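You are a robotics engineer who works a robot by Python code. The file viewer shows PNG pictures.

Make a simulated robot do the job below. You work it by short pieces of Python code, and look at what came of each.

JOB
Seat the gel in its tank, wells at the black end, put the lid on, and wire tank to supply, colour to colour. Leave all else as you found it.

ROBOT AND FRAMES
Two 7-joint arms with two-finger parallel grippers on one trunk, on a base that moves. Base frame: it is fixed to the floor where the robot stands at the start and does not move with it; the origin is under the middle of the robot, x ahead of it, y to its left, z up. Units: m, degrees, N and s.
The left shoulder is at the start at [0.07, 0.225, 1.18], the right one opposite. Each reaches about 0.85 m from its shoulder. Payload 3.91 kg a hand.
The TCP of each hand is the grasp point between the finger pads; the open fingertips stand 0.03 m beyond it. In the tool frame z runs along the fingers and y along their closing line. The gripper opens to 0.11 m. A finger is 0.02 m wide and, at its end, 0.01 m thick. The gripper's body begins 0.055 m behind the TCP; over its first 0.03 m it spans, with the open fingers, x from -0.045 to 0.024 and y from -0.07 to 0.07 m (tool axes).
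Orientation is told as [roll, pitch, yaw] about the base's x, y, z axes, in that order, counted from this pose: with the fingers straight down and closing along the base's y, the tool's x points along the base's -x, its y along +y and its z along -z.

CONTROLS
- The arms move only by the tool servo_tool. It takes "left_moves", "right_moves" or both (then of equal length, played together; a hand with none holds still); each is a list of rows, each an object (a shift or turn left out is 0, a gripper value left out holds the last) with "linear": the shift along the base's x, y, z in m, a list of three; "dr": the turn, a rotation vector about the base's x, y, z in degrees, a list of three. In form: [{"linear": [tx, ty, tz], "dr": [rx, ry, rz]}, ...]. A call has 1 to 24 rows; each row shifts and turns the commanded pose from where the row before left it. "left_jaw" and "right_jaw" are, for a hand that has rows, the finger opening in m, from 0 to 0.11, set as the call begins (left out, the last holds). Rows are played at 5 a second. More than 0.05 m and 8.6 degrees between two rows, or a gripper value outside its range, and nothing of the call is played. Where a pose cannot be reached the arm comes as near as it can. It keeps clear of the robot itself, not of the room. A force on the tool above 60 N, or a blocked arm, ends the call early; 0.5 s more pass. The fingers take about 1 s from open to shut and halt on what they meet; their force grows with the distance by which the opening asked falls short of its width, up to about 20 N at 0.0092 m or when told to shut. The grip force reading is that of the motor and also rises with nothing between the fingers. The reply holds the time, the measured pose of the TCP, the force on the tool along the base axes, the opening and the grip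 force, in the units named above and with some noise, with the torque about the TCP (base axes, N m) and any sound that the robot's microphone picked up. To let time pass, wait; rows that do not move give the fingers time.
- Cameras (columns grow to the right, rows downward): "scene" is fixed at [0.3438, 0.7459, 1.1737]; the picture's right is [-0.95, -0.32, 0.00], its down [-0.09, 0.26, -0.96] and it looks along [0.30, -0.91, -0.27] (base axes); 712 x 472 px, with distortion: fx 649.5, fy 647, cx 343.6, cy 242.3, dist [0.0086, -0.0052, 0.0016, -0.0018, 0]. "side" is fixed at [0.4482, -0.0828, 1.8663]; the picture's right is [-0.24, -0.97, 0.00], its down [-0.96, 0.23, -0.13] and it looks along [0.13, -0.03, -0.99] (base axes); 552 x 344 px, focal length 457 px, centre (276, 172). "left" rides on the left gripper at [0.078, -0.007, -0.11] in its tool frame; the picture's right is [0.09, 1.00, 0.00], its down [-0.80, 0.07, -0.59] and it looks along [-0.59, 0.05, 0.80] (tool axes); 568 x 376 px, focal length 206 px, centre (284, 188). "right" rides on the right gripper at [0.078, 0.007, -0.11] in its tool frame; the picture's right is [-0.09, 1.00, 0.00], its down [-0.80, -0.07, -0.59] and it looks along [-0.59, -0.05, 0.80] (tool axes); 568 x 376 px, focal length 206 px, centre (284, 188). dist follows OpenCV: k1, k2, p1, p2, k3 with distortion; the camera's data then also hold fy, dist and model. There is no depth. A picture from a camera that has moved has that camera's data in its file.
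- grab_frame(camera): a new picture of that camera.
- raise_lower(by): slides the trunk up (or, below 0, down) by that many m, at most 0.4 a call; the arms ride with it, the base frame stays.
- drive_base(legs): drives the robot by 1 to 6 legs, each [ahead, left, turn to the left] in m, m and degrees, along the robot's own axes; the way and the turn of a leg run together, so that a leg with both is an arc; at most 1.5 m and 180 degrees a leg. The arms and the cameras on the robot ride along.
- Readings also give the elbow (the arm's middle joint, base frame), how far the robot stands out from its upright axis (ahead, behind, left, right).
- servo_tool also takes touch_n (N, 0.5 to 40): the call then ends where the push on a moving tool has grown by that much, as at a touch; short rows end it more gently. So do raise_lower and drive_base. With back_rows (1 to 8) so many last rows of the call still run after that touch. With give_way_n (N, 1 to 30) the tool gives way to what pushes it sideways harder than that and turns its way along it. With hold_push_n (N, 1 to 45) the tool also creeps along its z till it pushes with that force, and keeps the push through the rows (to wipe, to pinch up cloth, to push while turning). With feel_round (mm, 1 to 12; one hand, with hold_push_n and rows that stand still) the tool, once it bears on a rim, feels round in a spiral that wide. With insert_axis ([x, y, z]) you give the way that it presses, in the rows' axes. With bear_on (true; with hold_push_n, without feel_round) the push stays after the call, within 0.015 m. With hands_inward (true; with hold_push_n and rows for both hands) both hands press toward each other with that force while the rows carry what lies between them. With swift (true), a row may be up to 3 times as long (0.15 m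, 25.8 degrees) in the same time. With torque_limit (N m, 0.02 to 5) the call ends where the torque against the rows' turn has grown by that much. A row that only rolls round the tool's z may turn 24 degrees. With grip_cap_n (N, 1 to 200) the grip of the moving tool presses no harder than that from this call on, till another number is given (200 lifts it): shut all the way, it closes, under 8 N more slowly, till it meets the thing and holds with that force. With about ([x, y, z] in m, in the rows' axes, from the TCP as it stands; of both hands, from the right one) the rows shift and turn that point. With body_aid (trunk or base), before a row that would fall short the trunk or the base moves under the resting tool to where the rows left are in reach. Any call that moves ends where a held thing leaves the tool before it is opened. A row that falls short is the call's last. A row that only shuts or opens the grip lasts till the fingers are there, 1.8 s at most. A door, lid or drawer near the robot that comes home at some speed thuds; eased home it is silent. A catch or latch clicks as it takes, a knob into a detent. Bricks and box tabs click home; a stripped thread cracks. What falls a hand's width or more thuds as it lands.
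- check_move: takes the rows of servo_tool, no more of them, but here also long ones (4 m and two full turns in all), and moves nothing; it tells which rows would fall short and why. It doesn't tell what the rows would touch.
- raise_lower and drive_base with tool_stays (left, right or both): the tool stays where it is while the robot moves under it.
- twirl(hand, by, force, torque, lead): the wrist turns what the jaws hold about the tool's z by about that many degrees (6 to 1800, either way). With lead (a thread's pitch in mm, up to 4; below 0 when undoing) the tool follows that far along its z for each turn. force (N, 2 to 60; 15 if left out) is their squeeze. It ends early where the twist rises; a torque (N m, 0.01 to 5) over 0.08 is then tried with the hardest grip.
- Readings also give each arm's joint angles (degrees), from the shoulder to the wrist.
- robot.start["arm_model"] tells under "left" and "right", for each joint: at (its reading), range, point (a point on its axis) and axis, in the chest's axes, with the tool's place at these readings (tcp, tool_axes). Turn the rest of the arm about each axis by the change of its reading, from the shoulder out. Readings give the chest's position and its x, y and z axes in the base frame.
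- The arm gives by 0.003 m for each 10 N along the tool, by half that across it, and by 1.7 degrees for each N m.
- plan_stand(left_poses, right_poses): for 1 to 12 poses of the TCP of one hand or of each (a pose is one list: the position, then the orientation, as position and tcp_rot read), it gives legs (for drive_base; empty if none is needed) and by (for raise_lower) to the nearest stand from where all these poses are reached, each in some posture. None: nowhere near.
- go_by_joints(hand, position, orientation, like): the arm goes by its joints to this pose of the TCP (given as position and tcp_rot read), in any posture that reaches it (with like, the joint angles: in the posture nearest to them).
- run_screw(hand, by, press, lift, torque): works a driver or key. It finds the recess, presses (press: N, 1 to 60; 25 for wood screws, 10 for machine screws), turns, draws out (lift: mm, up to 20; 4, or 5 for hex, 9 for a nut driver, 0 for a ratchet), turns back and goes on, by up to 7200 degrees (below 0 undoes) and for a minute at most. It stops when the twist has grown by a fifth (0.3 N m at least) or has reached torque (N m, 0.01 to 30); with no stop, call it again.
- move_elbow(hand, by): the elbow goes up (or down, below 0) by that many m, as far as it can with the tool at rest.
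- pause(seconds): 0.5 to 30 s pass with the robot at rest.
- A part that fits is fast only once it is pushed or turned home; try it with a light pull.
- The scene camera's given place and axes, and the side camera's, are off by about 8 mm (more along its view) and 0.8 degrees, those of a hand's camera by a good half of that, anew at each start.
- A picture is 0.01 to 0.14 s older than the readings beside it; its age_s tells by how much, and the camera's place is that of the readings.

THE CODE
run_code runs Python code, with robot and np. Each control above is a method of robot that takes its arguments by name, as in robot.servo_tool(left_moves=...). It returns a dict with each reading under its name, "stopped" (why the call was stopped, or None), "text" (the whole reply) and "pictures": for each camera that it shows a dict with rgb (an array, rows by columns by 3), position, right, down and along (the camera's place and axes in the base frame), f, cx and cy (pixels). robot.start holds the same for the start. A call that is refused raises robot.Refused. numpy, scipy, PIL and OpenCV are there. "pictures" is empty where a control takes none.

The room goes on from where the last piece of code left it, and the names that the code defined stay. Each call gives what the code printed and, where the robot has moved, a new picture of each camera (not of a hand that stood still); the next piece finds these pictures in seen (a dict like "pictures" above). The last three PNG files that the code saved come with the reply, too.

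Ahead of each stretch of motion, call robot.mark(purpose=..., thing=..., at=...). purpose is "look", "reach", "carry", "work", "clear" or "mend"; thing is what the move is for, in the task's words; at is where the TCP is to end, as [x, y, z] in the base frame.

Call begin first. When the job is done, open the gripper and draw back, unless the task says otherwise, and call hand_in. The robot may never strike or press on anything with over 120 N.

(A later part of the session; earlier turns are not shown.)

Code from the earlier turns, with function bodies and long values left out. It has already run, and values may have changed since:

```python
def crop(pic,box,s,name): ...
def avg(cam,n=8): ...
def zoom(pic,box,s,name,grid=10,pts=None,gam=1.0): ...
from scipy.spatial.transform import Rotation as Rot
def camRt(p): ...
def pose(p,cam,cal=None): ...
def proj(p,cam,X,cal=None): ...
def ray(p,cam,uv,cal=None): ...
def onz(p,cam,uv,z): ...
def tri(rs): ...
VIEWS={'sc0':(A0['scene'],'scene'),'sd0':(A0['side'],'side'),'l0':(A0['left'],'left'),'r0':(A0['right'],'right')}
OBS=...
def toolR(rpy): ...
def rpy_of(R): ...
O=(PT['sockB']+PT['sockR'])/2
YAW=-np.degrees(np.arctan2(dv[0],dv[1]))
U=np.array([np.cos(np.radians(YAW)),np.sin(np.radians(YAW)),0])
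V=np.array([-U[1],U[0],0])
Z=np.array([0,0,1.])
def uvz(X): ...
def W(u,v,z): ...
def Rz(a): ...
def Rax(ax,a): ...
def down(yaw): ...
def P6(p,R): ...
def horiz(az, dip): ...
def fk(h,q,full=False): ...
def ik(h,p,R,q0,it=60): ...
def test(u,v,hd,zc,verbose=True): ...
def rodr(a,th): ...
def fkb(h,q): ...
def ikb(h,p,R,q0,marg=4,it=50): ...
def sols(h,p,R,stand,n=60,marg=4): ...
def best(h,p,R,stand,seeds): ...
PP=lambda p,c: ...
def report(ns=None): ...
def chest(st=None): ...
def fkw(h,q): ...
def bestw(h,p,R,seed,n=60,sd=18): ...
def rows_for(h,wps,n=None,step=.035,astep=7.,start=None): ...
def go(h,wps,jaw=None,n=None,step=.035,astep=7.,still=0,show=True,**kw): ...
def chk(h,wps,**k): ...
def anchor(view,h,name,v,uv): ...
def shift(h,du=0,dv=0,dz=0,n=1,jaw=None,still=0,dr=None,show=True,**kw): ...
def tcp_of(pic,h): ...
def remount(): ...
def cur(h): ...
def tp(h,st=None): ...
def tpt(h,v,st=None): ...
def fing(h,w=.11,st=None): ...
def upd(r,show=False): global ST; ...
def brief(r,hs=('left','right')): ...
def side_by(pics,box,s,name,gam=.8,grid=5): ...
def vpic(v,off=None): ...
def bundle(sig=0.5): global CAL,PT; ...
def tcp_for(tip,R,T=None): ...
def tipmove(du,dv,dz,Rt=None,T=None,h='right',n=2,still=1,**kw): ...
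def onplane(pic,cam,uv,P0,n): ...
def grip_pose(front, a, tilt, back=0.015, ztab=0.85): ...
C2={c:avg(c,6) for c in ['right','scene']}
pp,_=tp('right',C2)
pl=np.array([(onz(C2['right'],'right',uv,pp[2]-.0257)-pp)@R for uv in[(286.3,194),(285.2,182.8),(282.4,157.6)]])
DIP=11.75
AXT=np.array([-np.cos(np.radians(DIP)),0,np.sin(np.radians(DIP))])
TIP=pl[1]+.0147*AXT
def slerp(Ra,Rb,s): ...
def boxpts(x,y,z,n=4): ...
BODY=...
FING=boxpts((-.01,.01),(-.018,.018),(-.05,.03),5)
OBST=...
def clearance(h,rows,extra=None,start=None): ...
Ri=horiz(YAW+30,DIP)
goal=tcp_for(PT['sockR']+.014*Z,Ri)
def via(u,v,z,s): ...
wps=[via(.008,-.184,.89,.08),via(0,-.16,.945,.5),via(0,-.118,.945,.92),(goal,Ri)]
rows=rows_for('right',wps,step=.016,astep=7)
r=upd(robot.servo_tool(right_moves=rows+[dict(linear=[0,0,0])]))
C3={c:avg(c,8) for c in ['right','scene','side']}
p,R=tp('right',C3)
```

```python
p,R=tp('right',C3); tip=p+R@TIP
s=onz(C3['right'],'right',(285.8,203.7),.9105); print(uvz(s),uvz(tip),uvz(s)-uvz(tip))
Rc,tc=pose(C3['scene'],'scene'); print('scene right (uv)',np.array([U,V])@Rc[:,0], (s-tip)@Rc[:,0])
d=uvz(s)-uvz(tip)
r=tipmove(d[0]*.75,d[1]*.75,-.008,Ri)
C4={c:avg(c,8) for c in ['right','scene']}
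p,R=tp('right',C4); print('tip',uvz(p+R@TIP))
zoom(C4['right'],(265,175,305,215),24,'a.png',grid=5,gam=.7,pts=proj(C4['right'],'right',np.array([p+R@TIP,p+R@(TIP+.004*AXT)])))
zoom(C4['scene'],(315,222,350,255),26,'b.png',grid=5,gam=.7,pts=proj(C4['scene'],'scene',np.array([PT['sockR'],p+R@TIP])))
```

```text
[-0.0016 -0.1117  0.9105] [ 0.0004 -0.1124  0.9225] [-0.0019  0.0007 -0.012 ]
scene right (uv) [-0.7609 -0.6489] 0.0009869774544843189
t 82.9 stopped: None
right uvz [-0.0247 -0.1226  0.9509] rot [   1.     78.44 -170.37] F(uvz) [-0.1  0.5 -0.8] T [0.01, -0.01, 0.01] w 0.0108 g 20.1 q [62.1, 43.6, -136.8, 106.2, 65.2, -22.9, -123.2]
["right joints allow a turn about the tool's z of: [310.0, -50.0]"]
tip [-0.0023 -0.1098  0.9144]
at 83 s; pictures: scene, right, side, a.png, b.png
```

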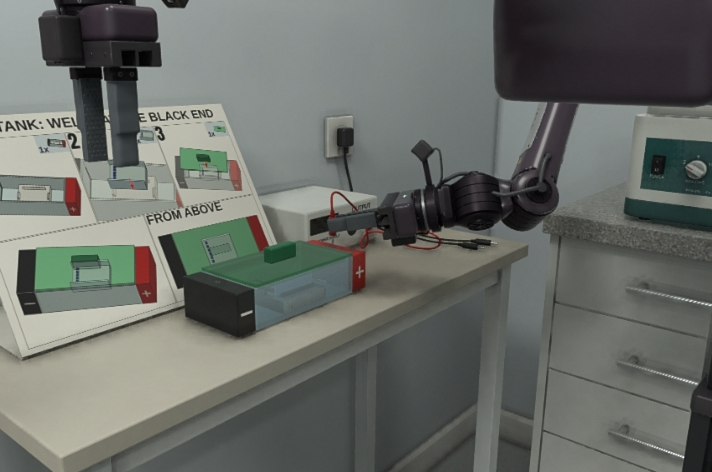

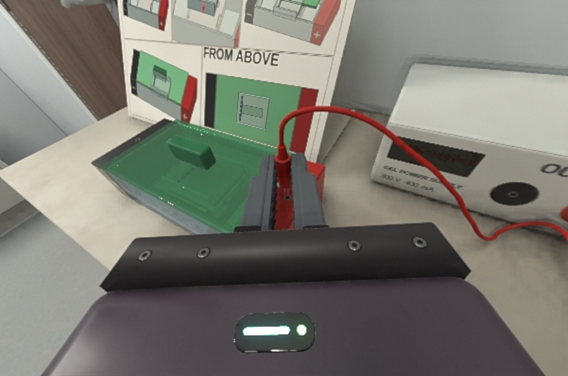

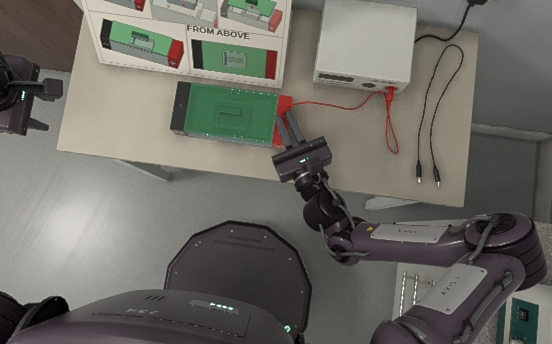

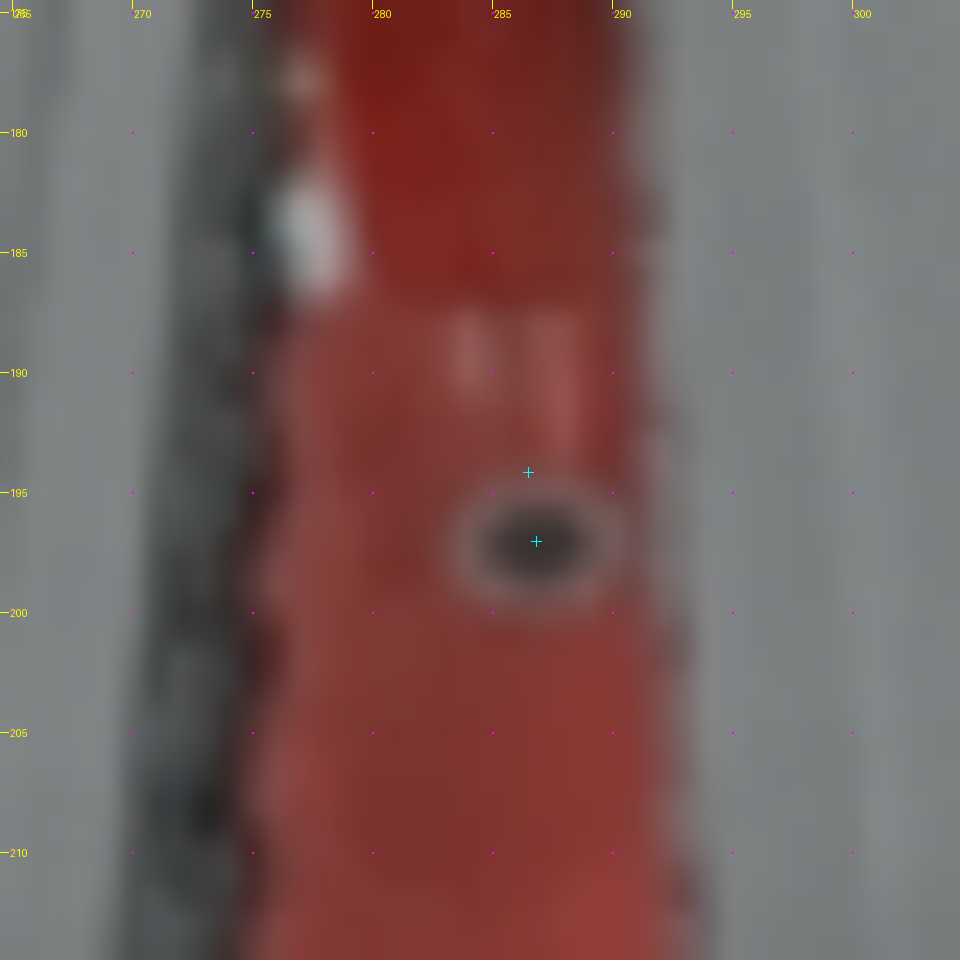

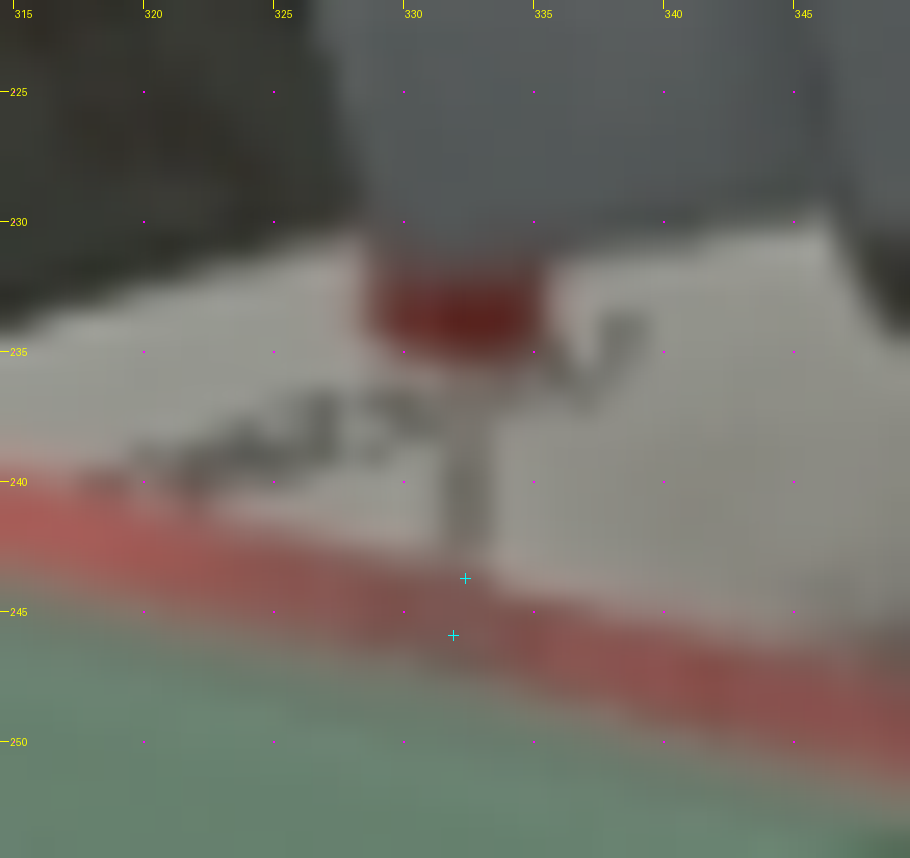

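```python
robot.mark(purpose='work',thing='red lead, plug for the tank',at=tcp_for(PT['sockR']-.0147*Z,Ri).tolist())
fw=.866*U+.5*V
rows=[dict(linear=(.0006*fw-.001*Z).tolist())]+[dict(linear=[0,0,-.002])]*9
r=upd(robot.servo_tool(right_moves=rows,touch_n=6)); brief(r,['right'])
p,R=cur('right'); tip=uvz(p+R@TIP); print('tip',tip)
if tip[2]<.9045:
    rows=[dict(linear=[0,0,-.0015])]*7
    r=upd(robot.servo_tool(right_moves=rows,touch_n=13)); brief(r,['right'])
C5={c:avg(c,8) for c in ['right','scene']}
p,R=tp('right',C5); print('tip',uvz(p+R@TIP))
zoom(C5['right'],(255,140,325,215),13,'a.png',grid=5,gam=.7)
zoom(C5['scene'],(310,205,365,260),16,'b.png',grid=5,gam=.7)
```

```text
t 85.5 stopped: stopped in row 10 (right hand): the force on the tool changed by as much as was asked; the commanded pose now lies on the row's line, as far along as the tool got
right uvz [-0.0247 -0.123   0.9366] rot [   1.81   78.44 -169.73] F(uvz) [ 0.9 -0.3 -0.1] T [0.03, -0.03, -0.02] w 0.0108 g 20.2 q [49.6, 47.9, -121.3, 104.6, 57.8, -16.9, -127.5]
["right joints allow a turn about the tool's z of: [360.0, -50.0]", "stopped in row 10 (right hand): the force on the tool changed by as much as was asked; the commanded pose now lies on the row's line, as far along as the tool got"]
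tip [-0.0022 -0.1105  0.9   ]
t 87.2 stopped: None
right uvz [-0.0232 -0.1221  0.9306] rot [   1.19   79.22 -170.49] F(uvz) [-2.1 -1.   8.8] T [0.04, -0.15, 0.04] w 0.0108 g 19.9 q [48.5, 46.9, -121.0, 102.6, 58.8, -15.9, -127.0]
["right joints allow a turn about the tool's z of: [360.0, -50.0]", 'heard: snap']
tip [-0.0003 -0.1093  0.8944]
at 87 s; pictures: scene, right, side, a.png, b.png
```

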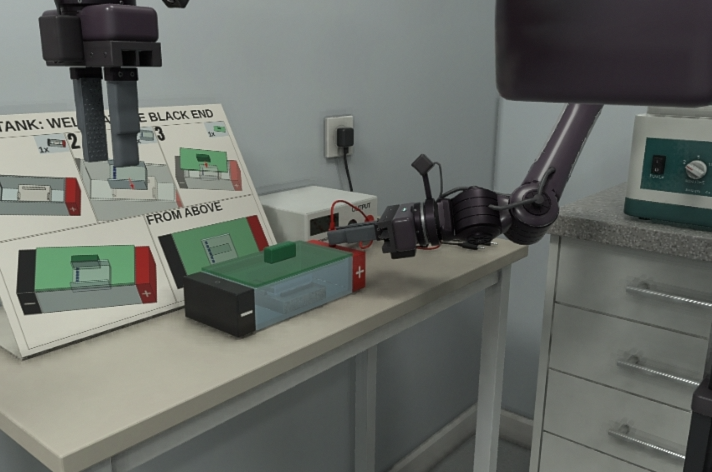

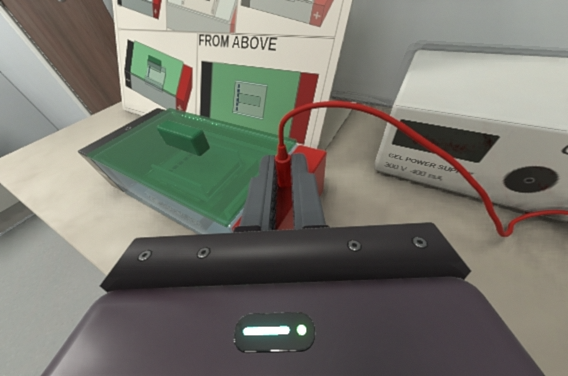

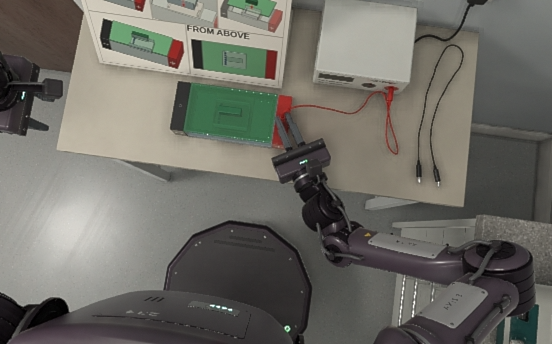

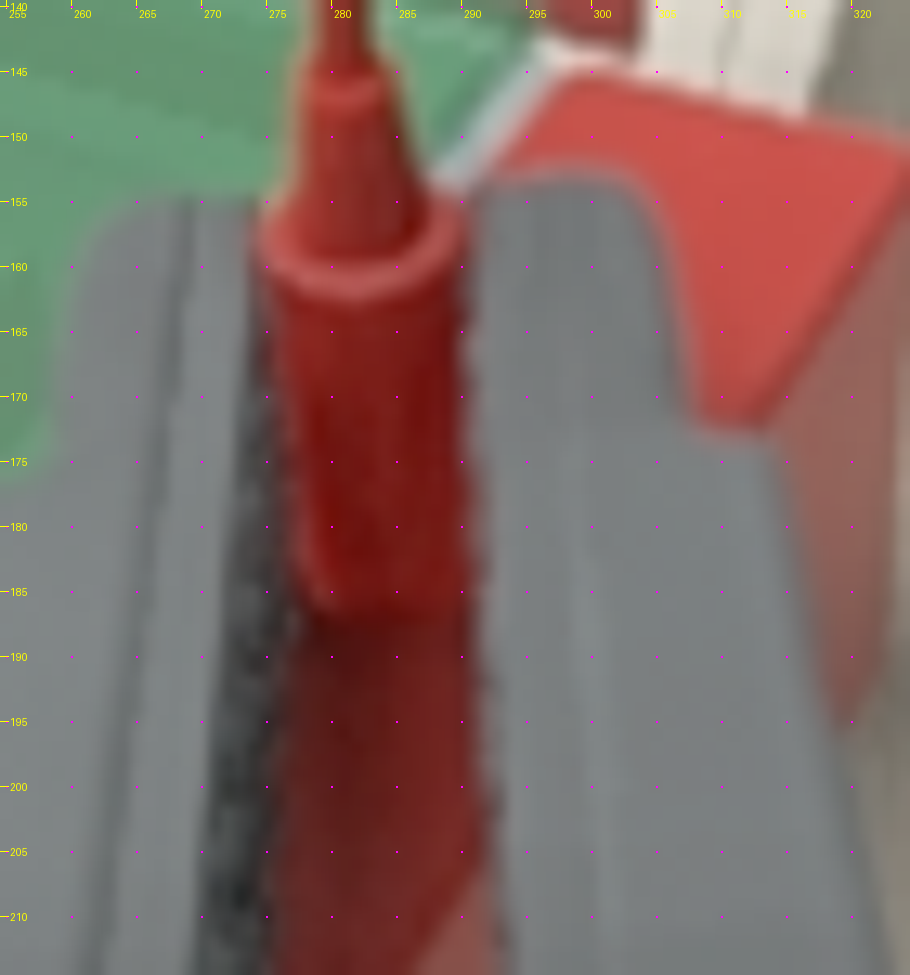

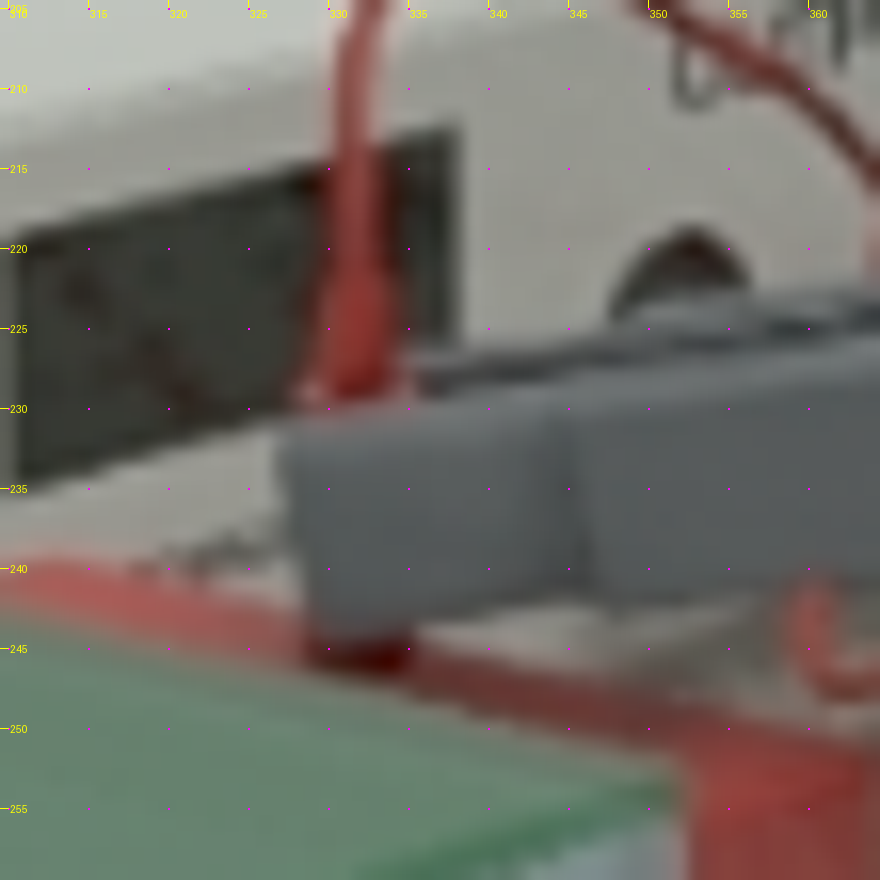

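```python
r=shift('right',-.0005,-.0003,.0058,n=3,still=3)
C6={c:avg(c,8) for c in ['right','scene','side']}
side_by([C5['scene'],C6['scene']],(310,225,375,295),9,'a.png')
zoom(C6['side'],(340,30,480,200),7,'b.png')
```

```text
t 88.4 stopped: None
right uvz [-0.0246 -0.1219  0.9318] rot [   1.99   78.46 -169.8 ] F(uvz) [ 2.9 -1.1 -1.6] T [0.0, -0.1, -0.03] w 0.0108 g 20.0 q [48.7, 47.3, -121.0, 103.5, 58.3, -16.5, -127.5]
  meanF(uvz) [ 2.1   0.15 -0.43]
["right joints allow a turn about the tool's z of: [360.0, -50.0]"]
at 88 s; pictures: scene, side, _t.png, a.png, b.png
```

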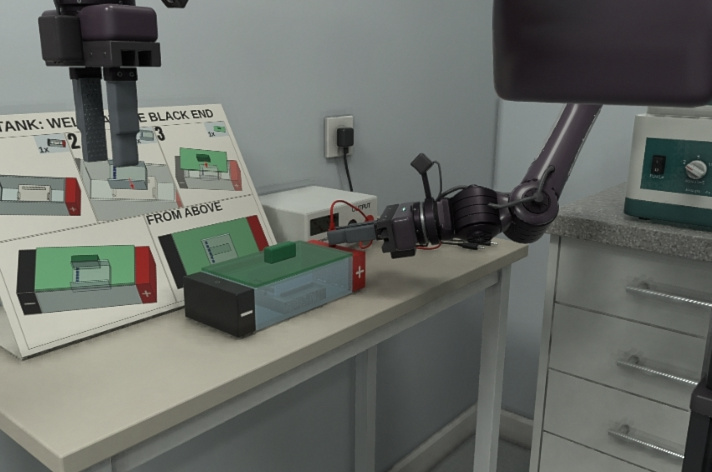

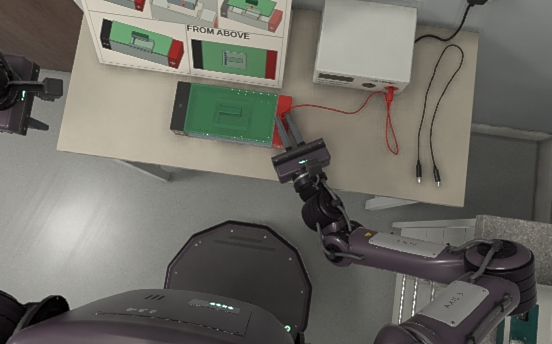

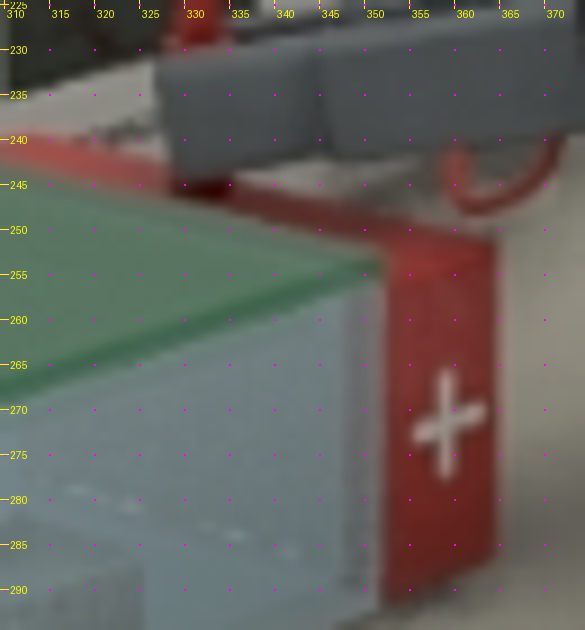

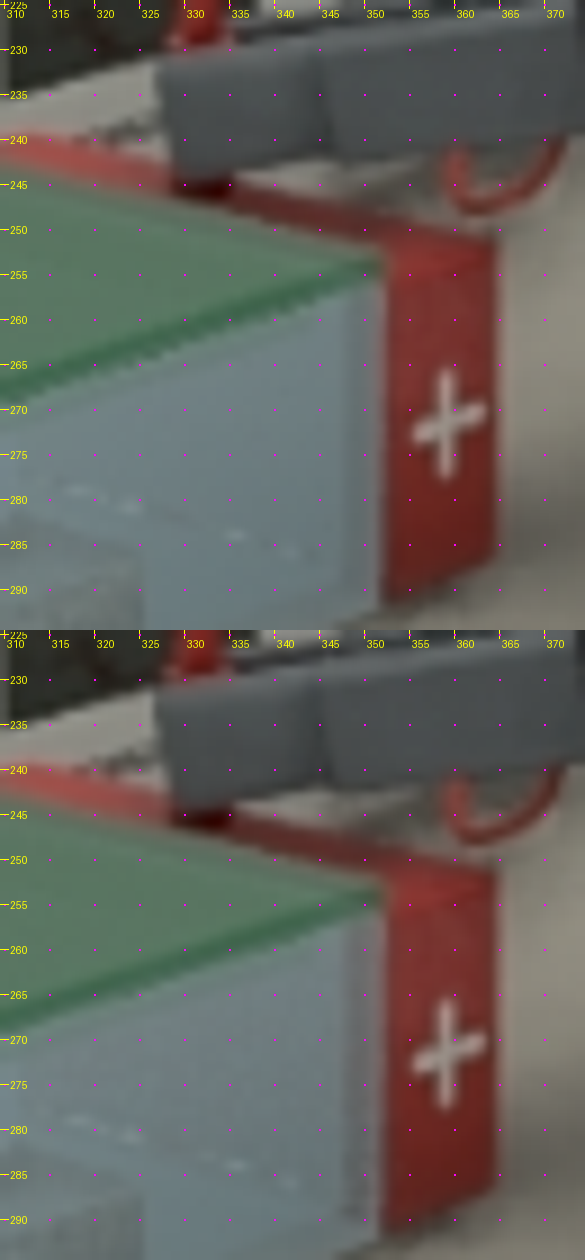

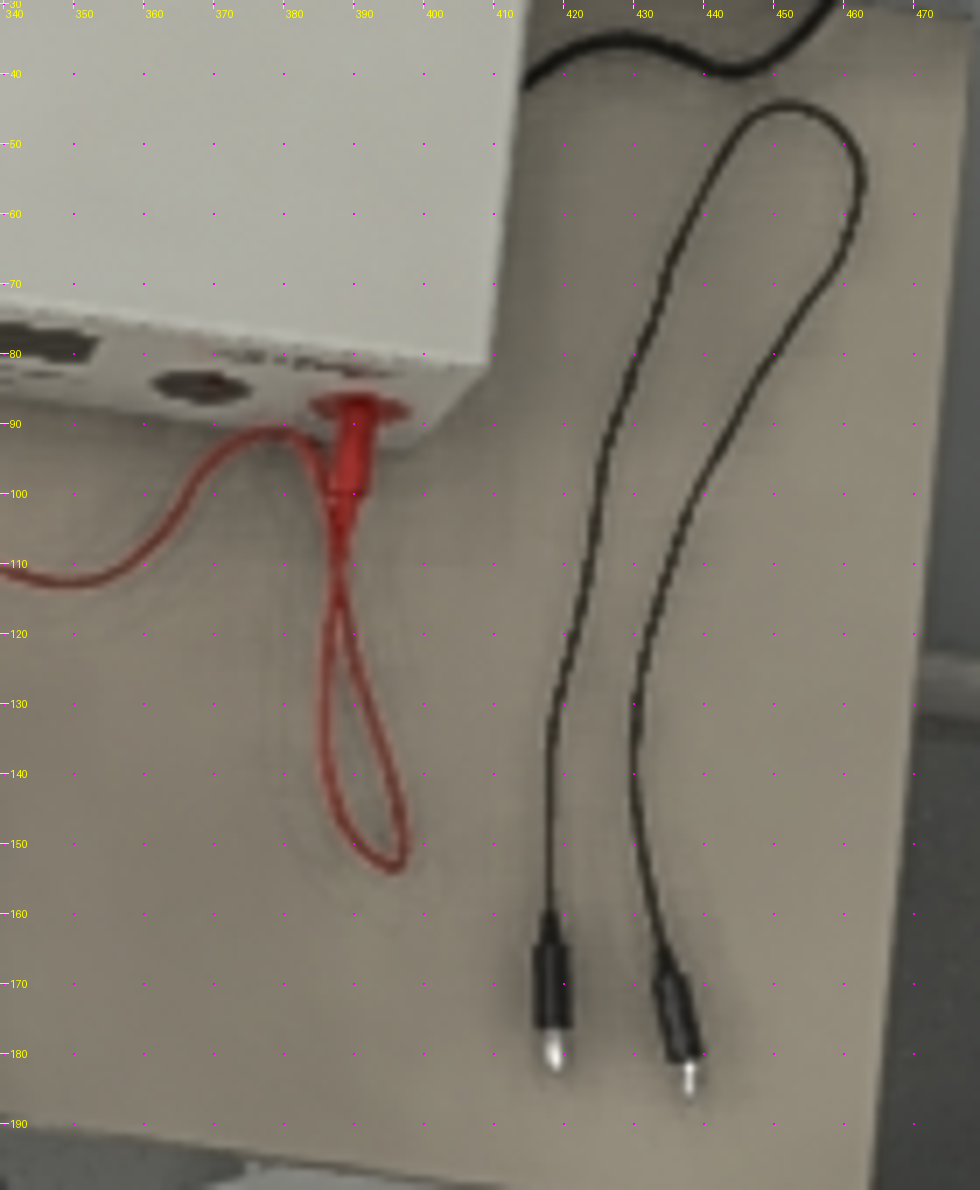

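```python
r=shift('right',.0007,0,.0009,n=1,still=3)
C7={c:avg(c,8) for c in ['right','scene','side']}
side_by([C5['scene'],C7['scene']],(310,225,375,295),7,'a.png')
zoom(C3['scene'],(340,195,500,265),9,'b.png',gam=.7)
zoom(C3['right'],(420,150,568,260),8,'c.png',gam=.8)
```

```text
t 89.3 stopped: None
right uvz [-0.023  -0.1224  0.9306] rot [   1.55   78.39 -170.02] F(uvz) [ 0.7  0.9 -2. ] T [0.01, -0.01, -0.01] w 0.0108 g 20.0 q [48.8, 47.3, -121.0, 103.5, 58.0, -16.5, -127.3]
  meanF(uvz) [ 0.63  0.16 -1.09]
["right joints allow a turn about the tool's z of: [360.0, -50.0]"]
at 89 s; pictures: scene, side, a.png, b.png, c.png
```

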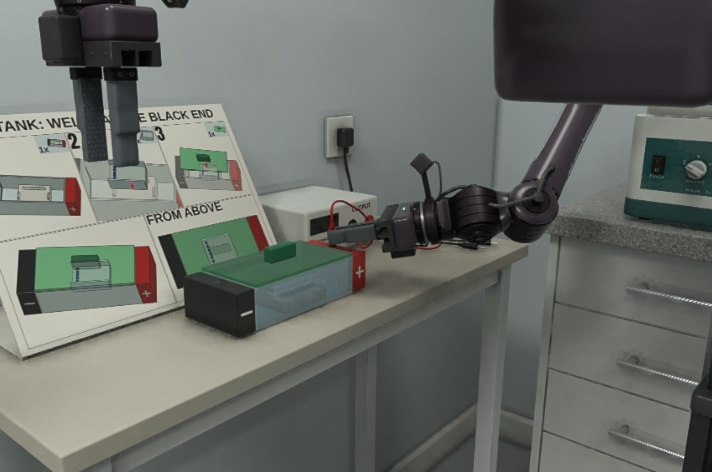

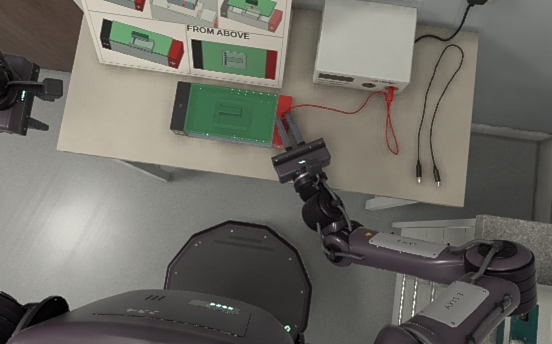

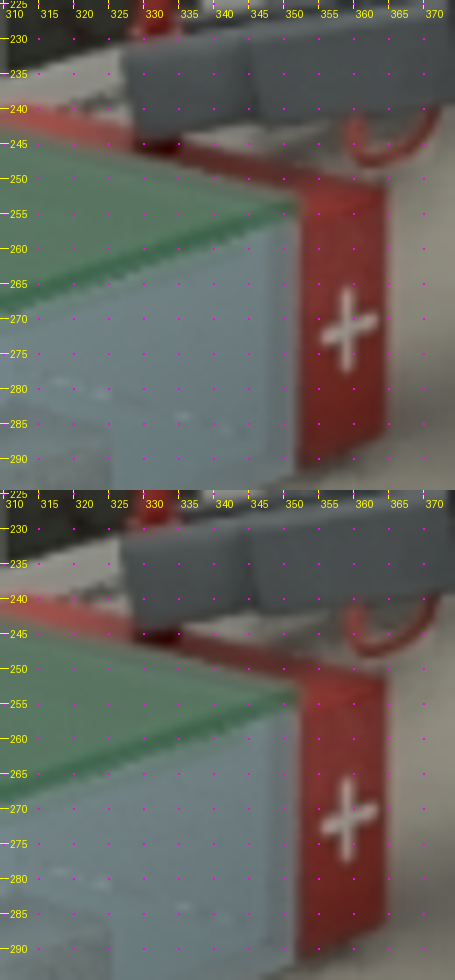

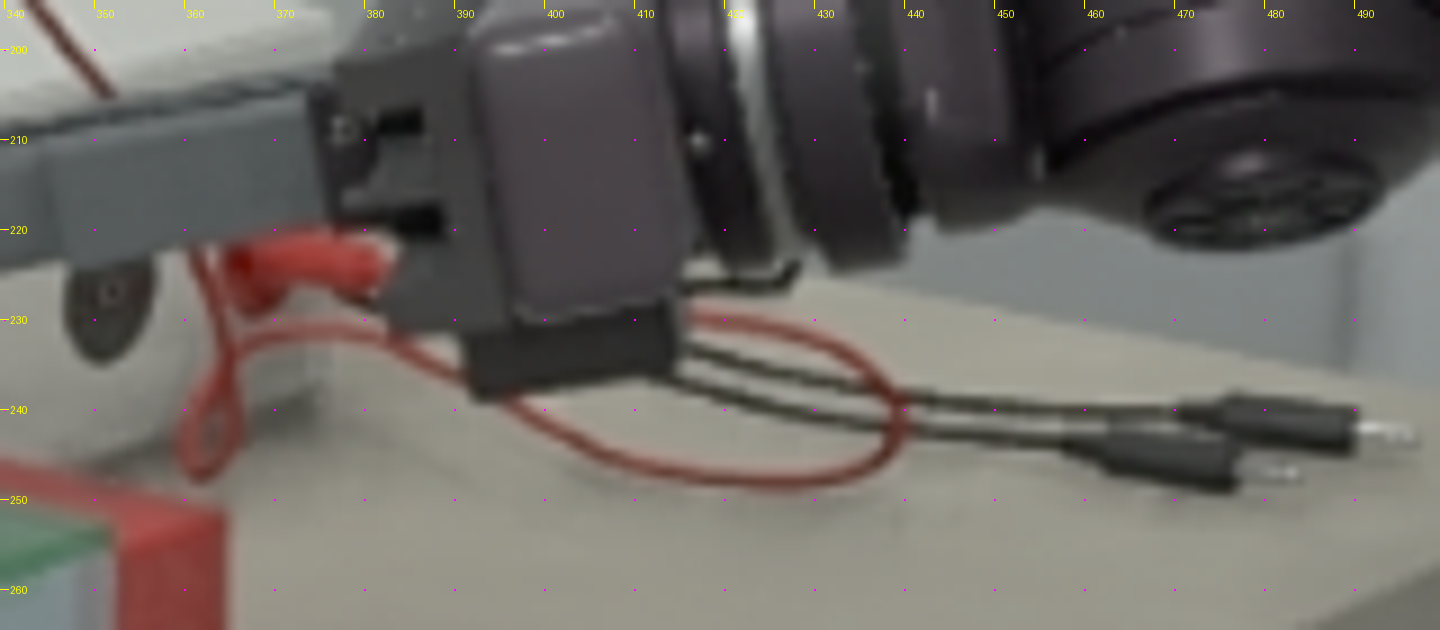

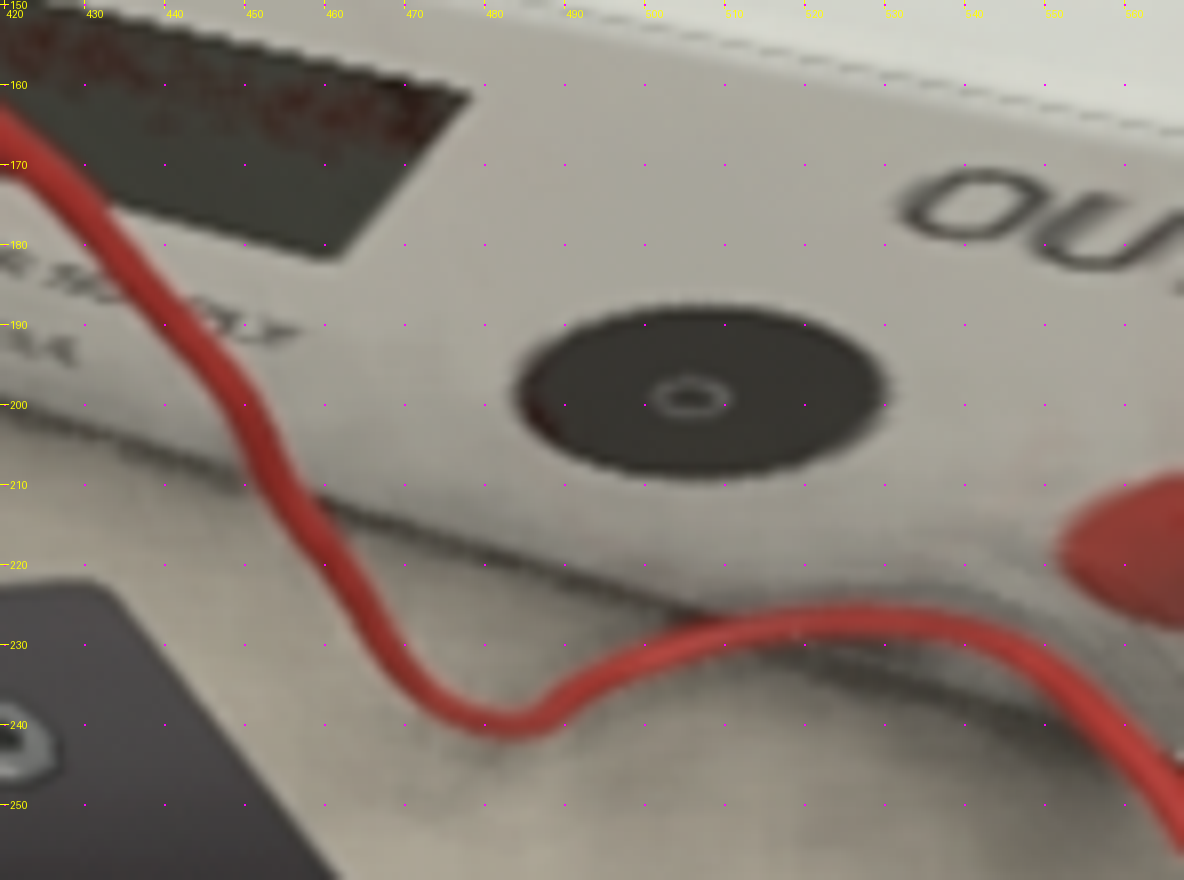

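```python
VIEWS['rc3']=(C3['right'],'right');OBS['rc3']=dict(supB=(505.9,199.1),sockR=(285.8,203.7))
VIEWS['rc4']=(C4['right'],'right');OBS['rc4']=dict(sockR=(286.9,197.2))
D=bundle(); report(['supB','supR','sockB','sockR'])
S=C7['side']
pa=np.array([onz(S,'side',uv,.856) for uv in[(418.8,182.3),(418.5,176.6),(418.2,164.5),(418,160)]]);print([uvz(k) for k in pa])
pb=np.array([onz(S,'side',uv,.856) for uv in[(438.3,186),(437.3,181),(435.2,169),(434.3,164.7)]]);print([uvz(k) for k in pb])
a=pa[0]-pa[3];a[2]=0;a/=np.linalg.norm(a)
g,Rg=grip_pose(pa[1],a,0); print(uvz(g),rpy_of(Rg))
p,R=cur('right')
back=p-.04*R[:,2]+.004*Z
wps=[(back,R),(W(-.075,-.26,1.0),slerp(R,Rg,.5)),(g+.075*Z,slerp(R,Rg,.97)),(g+.03*Z,Rg)]
rows=[dict(linear=(-.0006*Z).tolist()),dict(linear=[0,0,0])]+rows_for('right',wps,step=.025,astep=7)
clearance('right',rows); print(len(rows),robot.check_move(right_moves=rows)['text'])
```

```text
scene [ 2.8 -1.8  4.2] [ 0.54 -0.44 -0.23]
side [-2.4  1.4  1.4] [-0.52  0.28  0.02]
left [-1.2 -0.2  9.2] [-0.04 -0.21 -0.3 ]
right [-0.  -3.1 -0.5] [-0.14 -0.07 -0.35]
supB [ 0.1067 -0.2881  0.8905] {}
supR [ 0.1066 -0.3381  0.8905] {}
sockB [-0.0009  0.1095  0.9103] {}
sockR [-0.0011 -0.1104  0.9103] {}
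[array([-0.088 , -0.4301,  0.856 ]), array([-0.0754, -0.4282,  0.856 ]), array([-0.0485, -0.4248,  0.856 ]), array([-0.0384, -0.4233,  0.856 ])]
[array([-0.0902, -0.4738,  0.856 ]), array([-0.0794, -0.4705,  0.856 ]), array([-0.0533, -0.4633,  0.856 ]), array([-0.044 , -0.4604,  0.856 ])]
[-0.0605 -0.4261  0.88  ] [  0.       0.     166.1885]
{('body', 'tank'): (0.03, 0), ('fing', 'tank'): (0.0, 0), ('fing', 'table'): (0.029, 19)}
20 every row is in reach
at 89 s; pictures: scene, side
```

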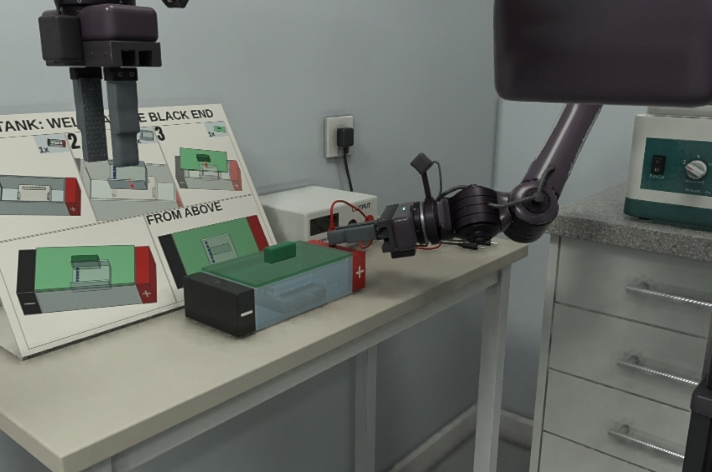

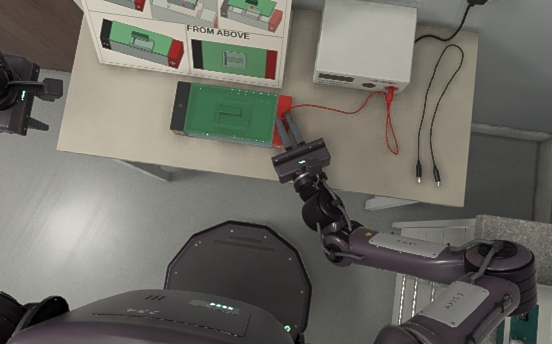

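```python
robot.mark(purpose='clear',thing='red lead, plug for the tank',at=back.tolist())
rows=[dict(linear=[0,0,0]),dict(linear=[0,0,.0005])]+rows_for('right',[(back,R)],n=2)
r=upd(robot.servo_tool(right_moves=rows,right_jaw=0.024)); brief(r,['right'])
C8={c:avg(c,6) for c in ['right','scene']}
robot.mark(purpose='reach',thing='black lead, plug for the supply',at=g.tolist())
r=go('right',wps[1:],step=.025,astep=7,still=1)
E1={c:avg(c,6) for c in ['right','scene']}
zoom(E1['right'],(200,100,350,215),8,'a.png',grid=5,gam=.7)
zoom(E1['scene'],(300,180,420,280),10,'b.png',gam=.7)
zoom(C8['right'],(235,105,335,215),8,'c.png',gam=.8)
```

```text
t 91.0 stopped: None
right uvz [-0.0577 -0.1418  0.9443] rot [   1.41   78.3  -170.22] F(uvz) [ 0.   1.  -0.5] T [-0.01, 0.0, 0.02] w 0.0248 g 0.1 q [47.7, 53.1, -123.2, 110.4, 61.0, -14.1, -131.8]
["right joints allow a turn about the tool's z of: [310.0, -40.0]"]
t 95.4 stopped: None
right uvz [-0.062  -0.4267  0.9131] rot [  0.04   0.14 166.21] F(uvz) [ 0.4 -0.   0.1] T [-0.01, -0.01, 0.01] w 0.0248 g 0.0 q [79.5, 71.2, -104.6, 96.7, -65.8, -6.3, -73.4]
["right joints allow a turn about the tool's z of: [250.0, -100.0]"]
at 95 s; pictures: scene, right, side, a.png, b.png, c.png
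```

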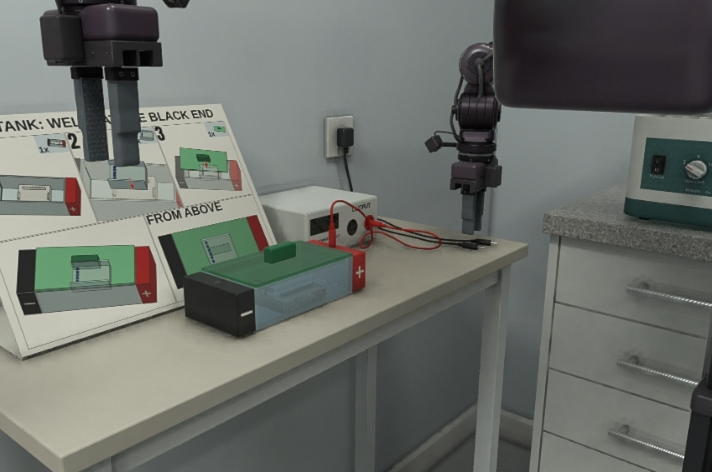

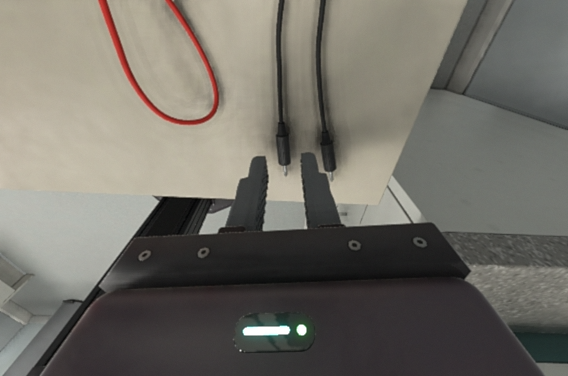

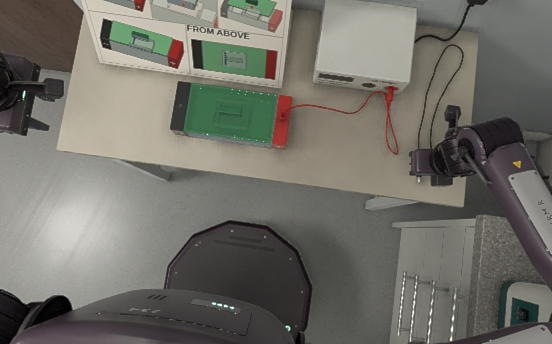

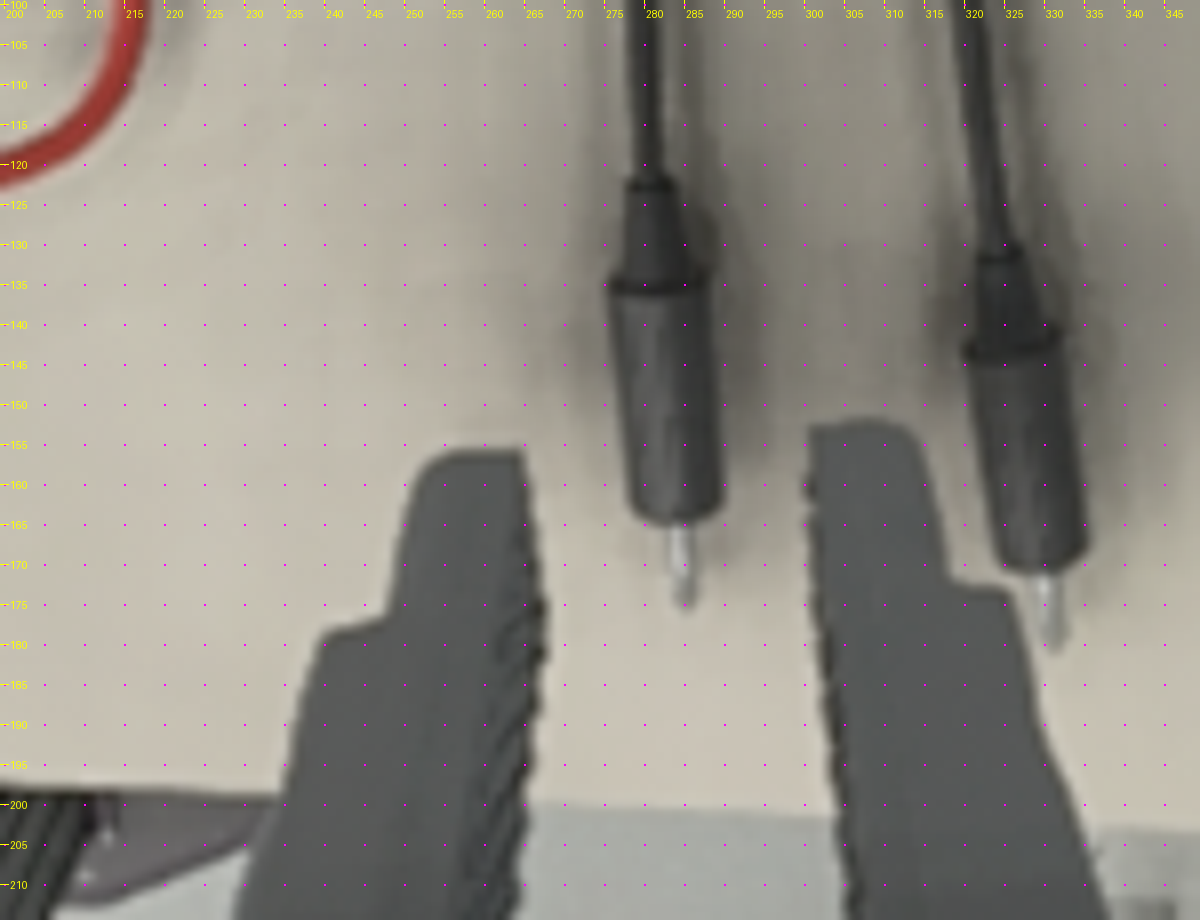

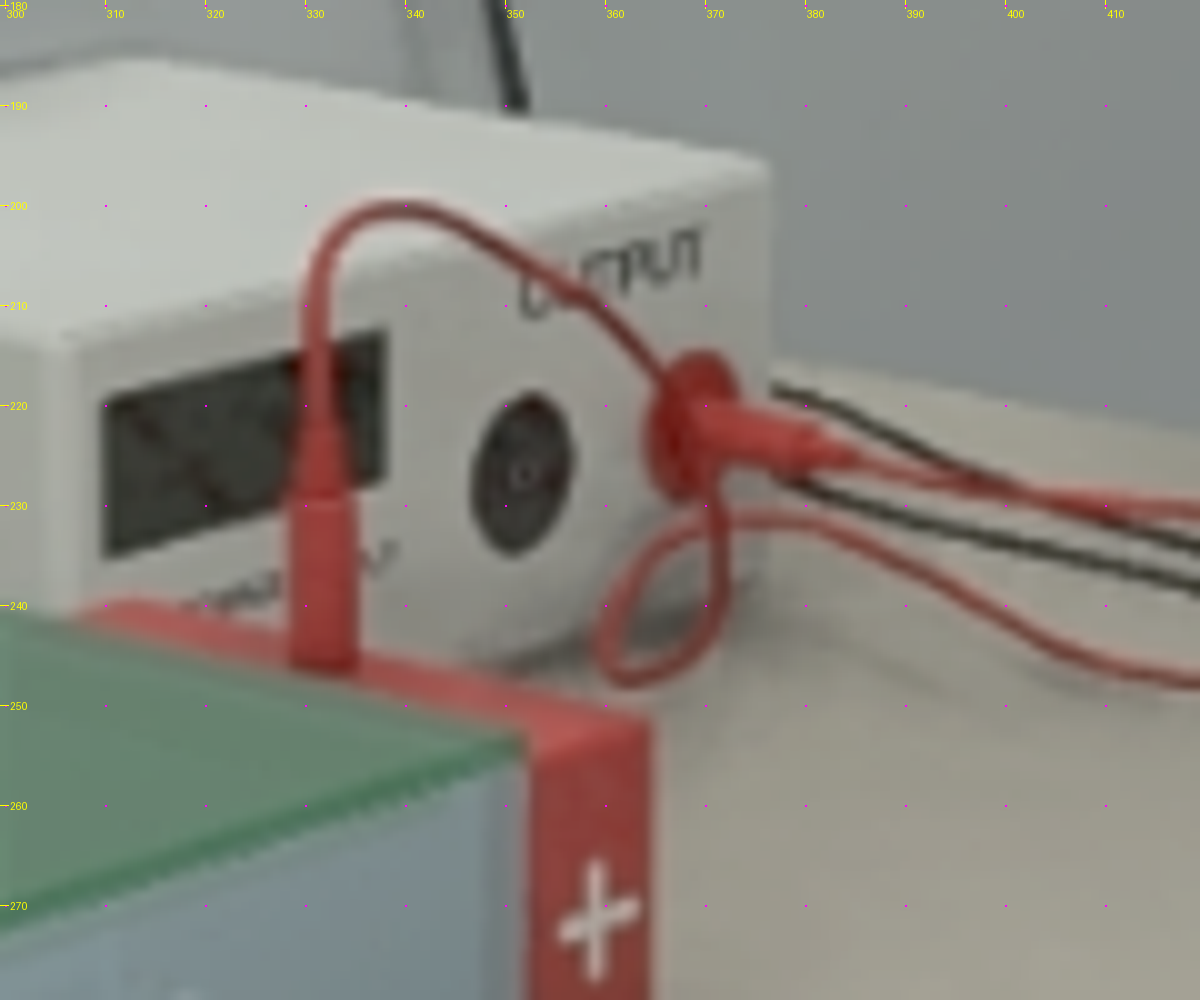

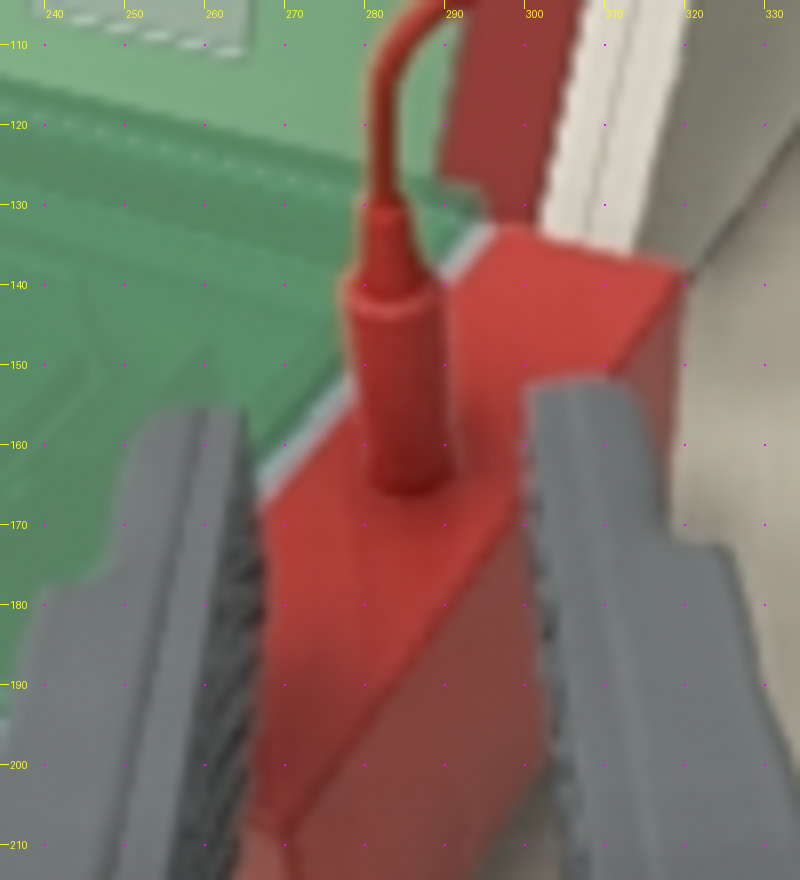

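```python
p,R=tp('right',E1)
pa=np.array([onz(E1['right'],'right',uv,.856) for uv in[(285.2,175.7),(284,162.2),(281.8,134),(280.8,121.5)]]);print((pa-p)@R)
pb=np.array([onz(E1['right'],'right',uv,.856) for uv in[(331.5,181),(330,168),(325.8,141.3),(324.2,130.5)]]);print([uvz(k) for k in pb])
a=pa[0]-pa[3];a[2]=0;a/=np.linalg.norm(a)
g,Rg=grip_pose(pa[1],a,0); print(uvz(g),rpy_of(Rg))
d=g-p; d[2]=0
rows=[dict(linear=(d-.013*Z).tolist(),dr=np.degrees(Rot.from_matrix(Rg@R.T).as_rotvec()).tolist()),dict(linear=[0,0,-.012])]+[dict(linear=[0,0,-.002])]*7
r=upd(robot.servo_tool(right_moves=rows,touch_n=2.5)); brief(r,['right'])
if r['stopped'] and cur('right')[0][2]<.883:
    r=shift('right',0,0,0,jaw=0.0,still=4)
E2={c:avg(c,6) for c in ['right','scene']}
zoom(E2['right'],(245,125,325,210),12,'a.png',grid=5,gam=.5)
```

```text
[[-0.0272 -0.0006  0.057 ]
 [-0.0124 -0.0005  0.057 ]
 [ 0.0146 -0.0001  0.0571]
 [ 0.0252  0.      0.0571]]
[array([-0.0926, -0.4753,  0.856 ]), array([-0.078 , -0.4711,  0.856 ]), array([-0.0518, -0.4626,  0.856 ]), array([-0.0424, -0.4596,  0.856 ])]
[-0.0593 -0.426   0.88  ] [  0.       0.     165.5398]
t 98.1 stopped: stopped in row 8 (right hand): the force on the tool changed by as much as was asked; the commanded pose now lies on the row's line, as far along as the tool got
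right uvz [-0.0589 -0.426   0.8805] rot [ -0.01  -0.2  165.28] F(uvz) [ 0.5 -0.  -0.6] T [0.0, -0.01, -0.01] w 0.0248 g 0.0 q [78.2, 67.8, -108.8, 92.6, -60.5, -5.8, -73.0]
["right joints allow a turn about the tool's z of: [250.0, -100.0]", "stopped in row 8 (right hand): the force on the tool changed by as much as was asked; the commanded pose now lies on the row's line, as far along as the tool got"]
t 99.7 stopped: None
right uvz [-0.0593 -0.426   0.8808] rot [ -0.03  -0.25 165.28] F(uvz) [-0.  -0.4 -0.4] T [-0.01, 0.02, 0.02] w 0.0103 g 20.2 q [78.2, 67.8, -108.8, 92.6, -60.6, -5.8, -73.0]
  meanF(uvz) [ 0.03  0.01 -0.08]
["right joints allow a turn about the tool's z of: [250.0, -100.0]"]
at 100 s; pictures: scene, right, side, a.png
```

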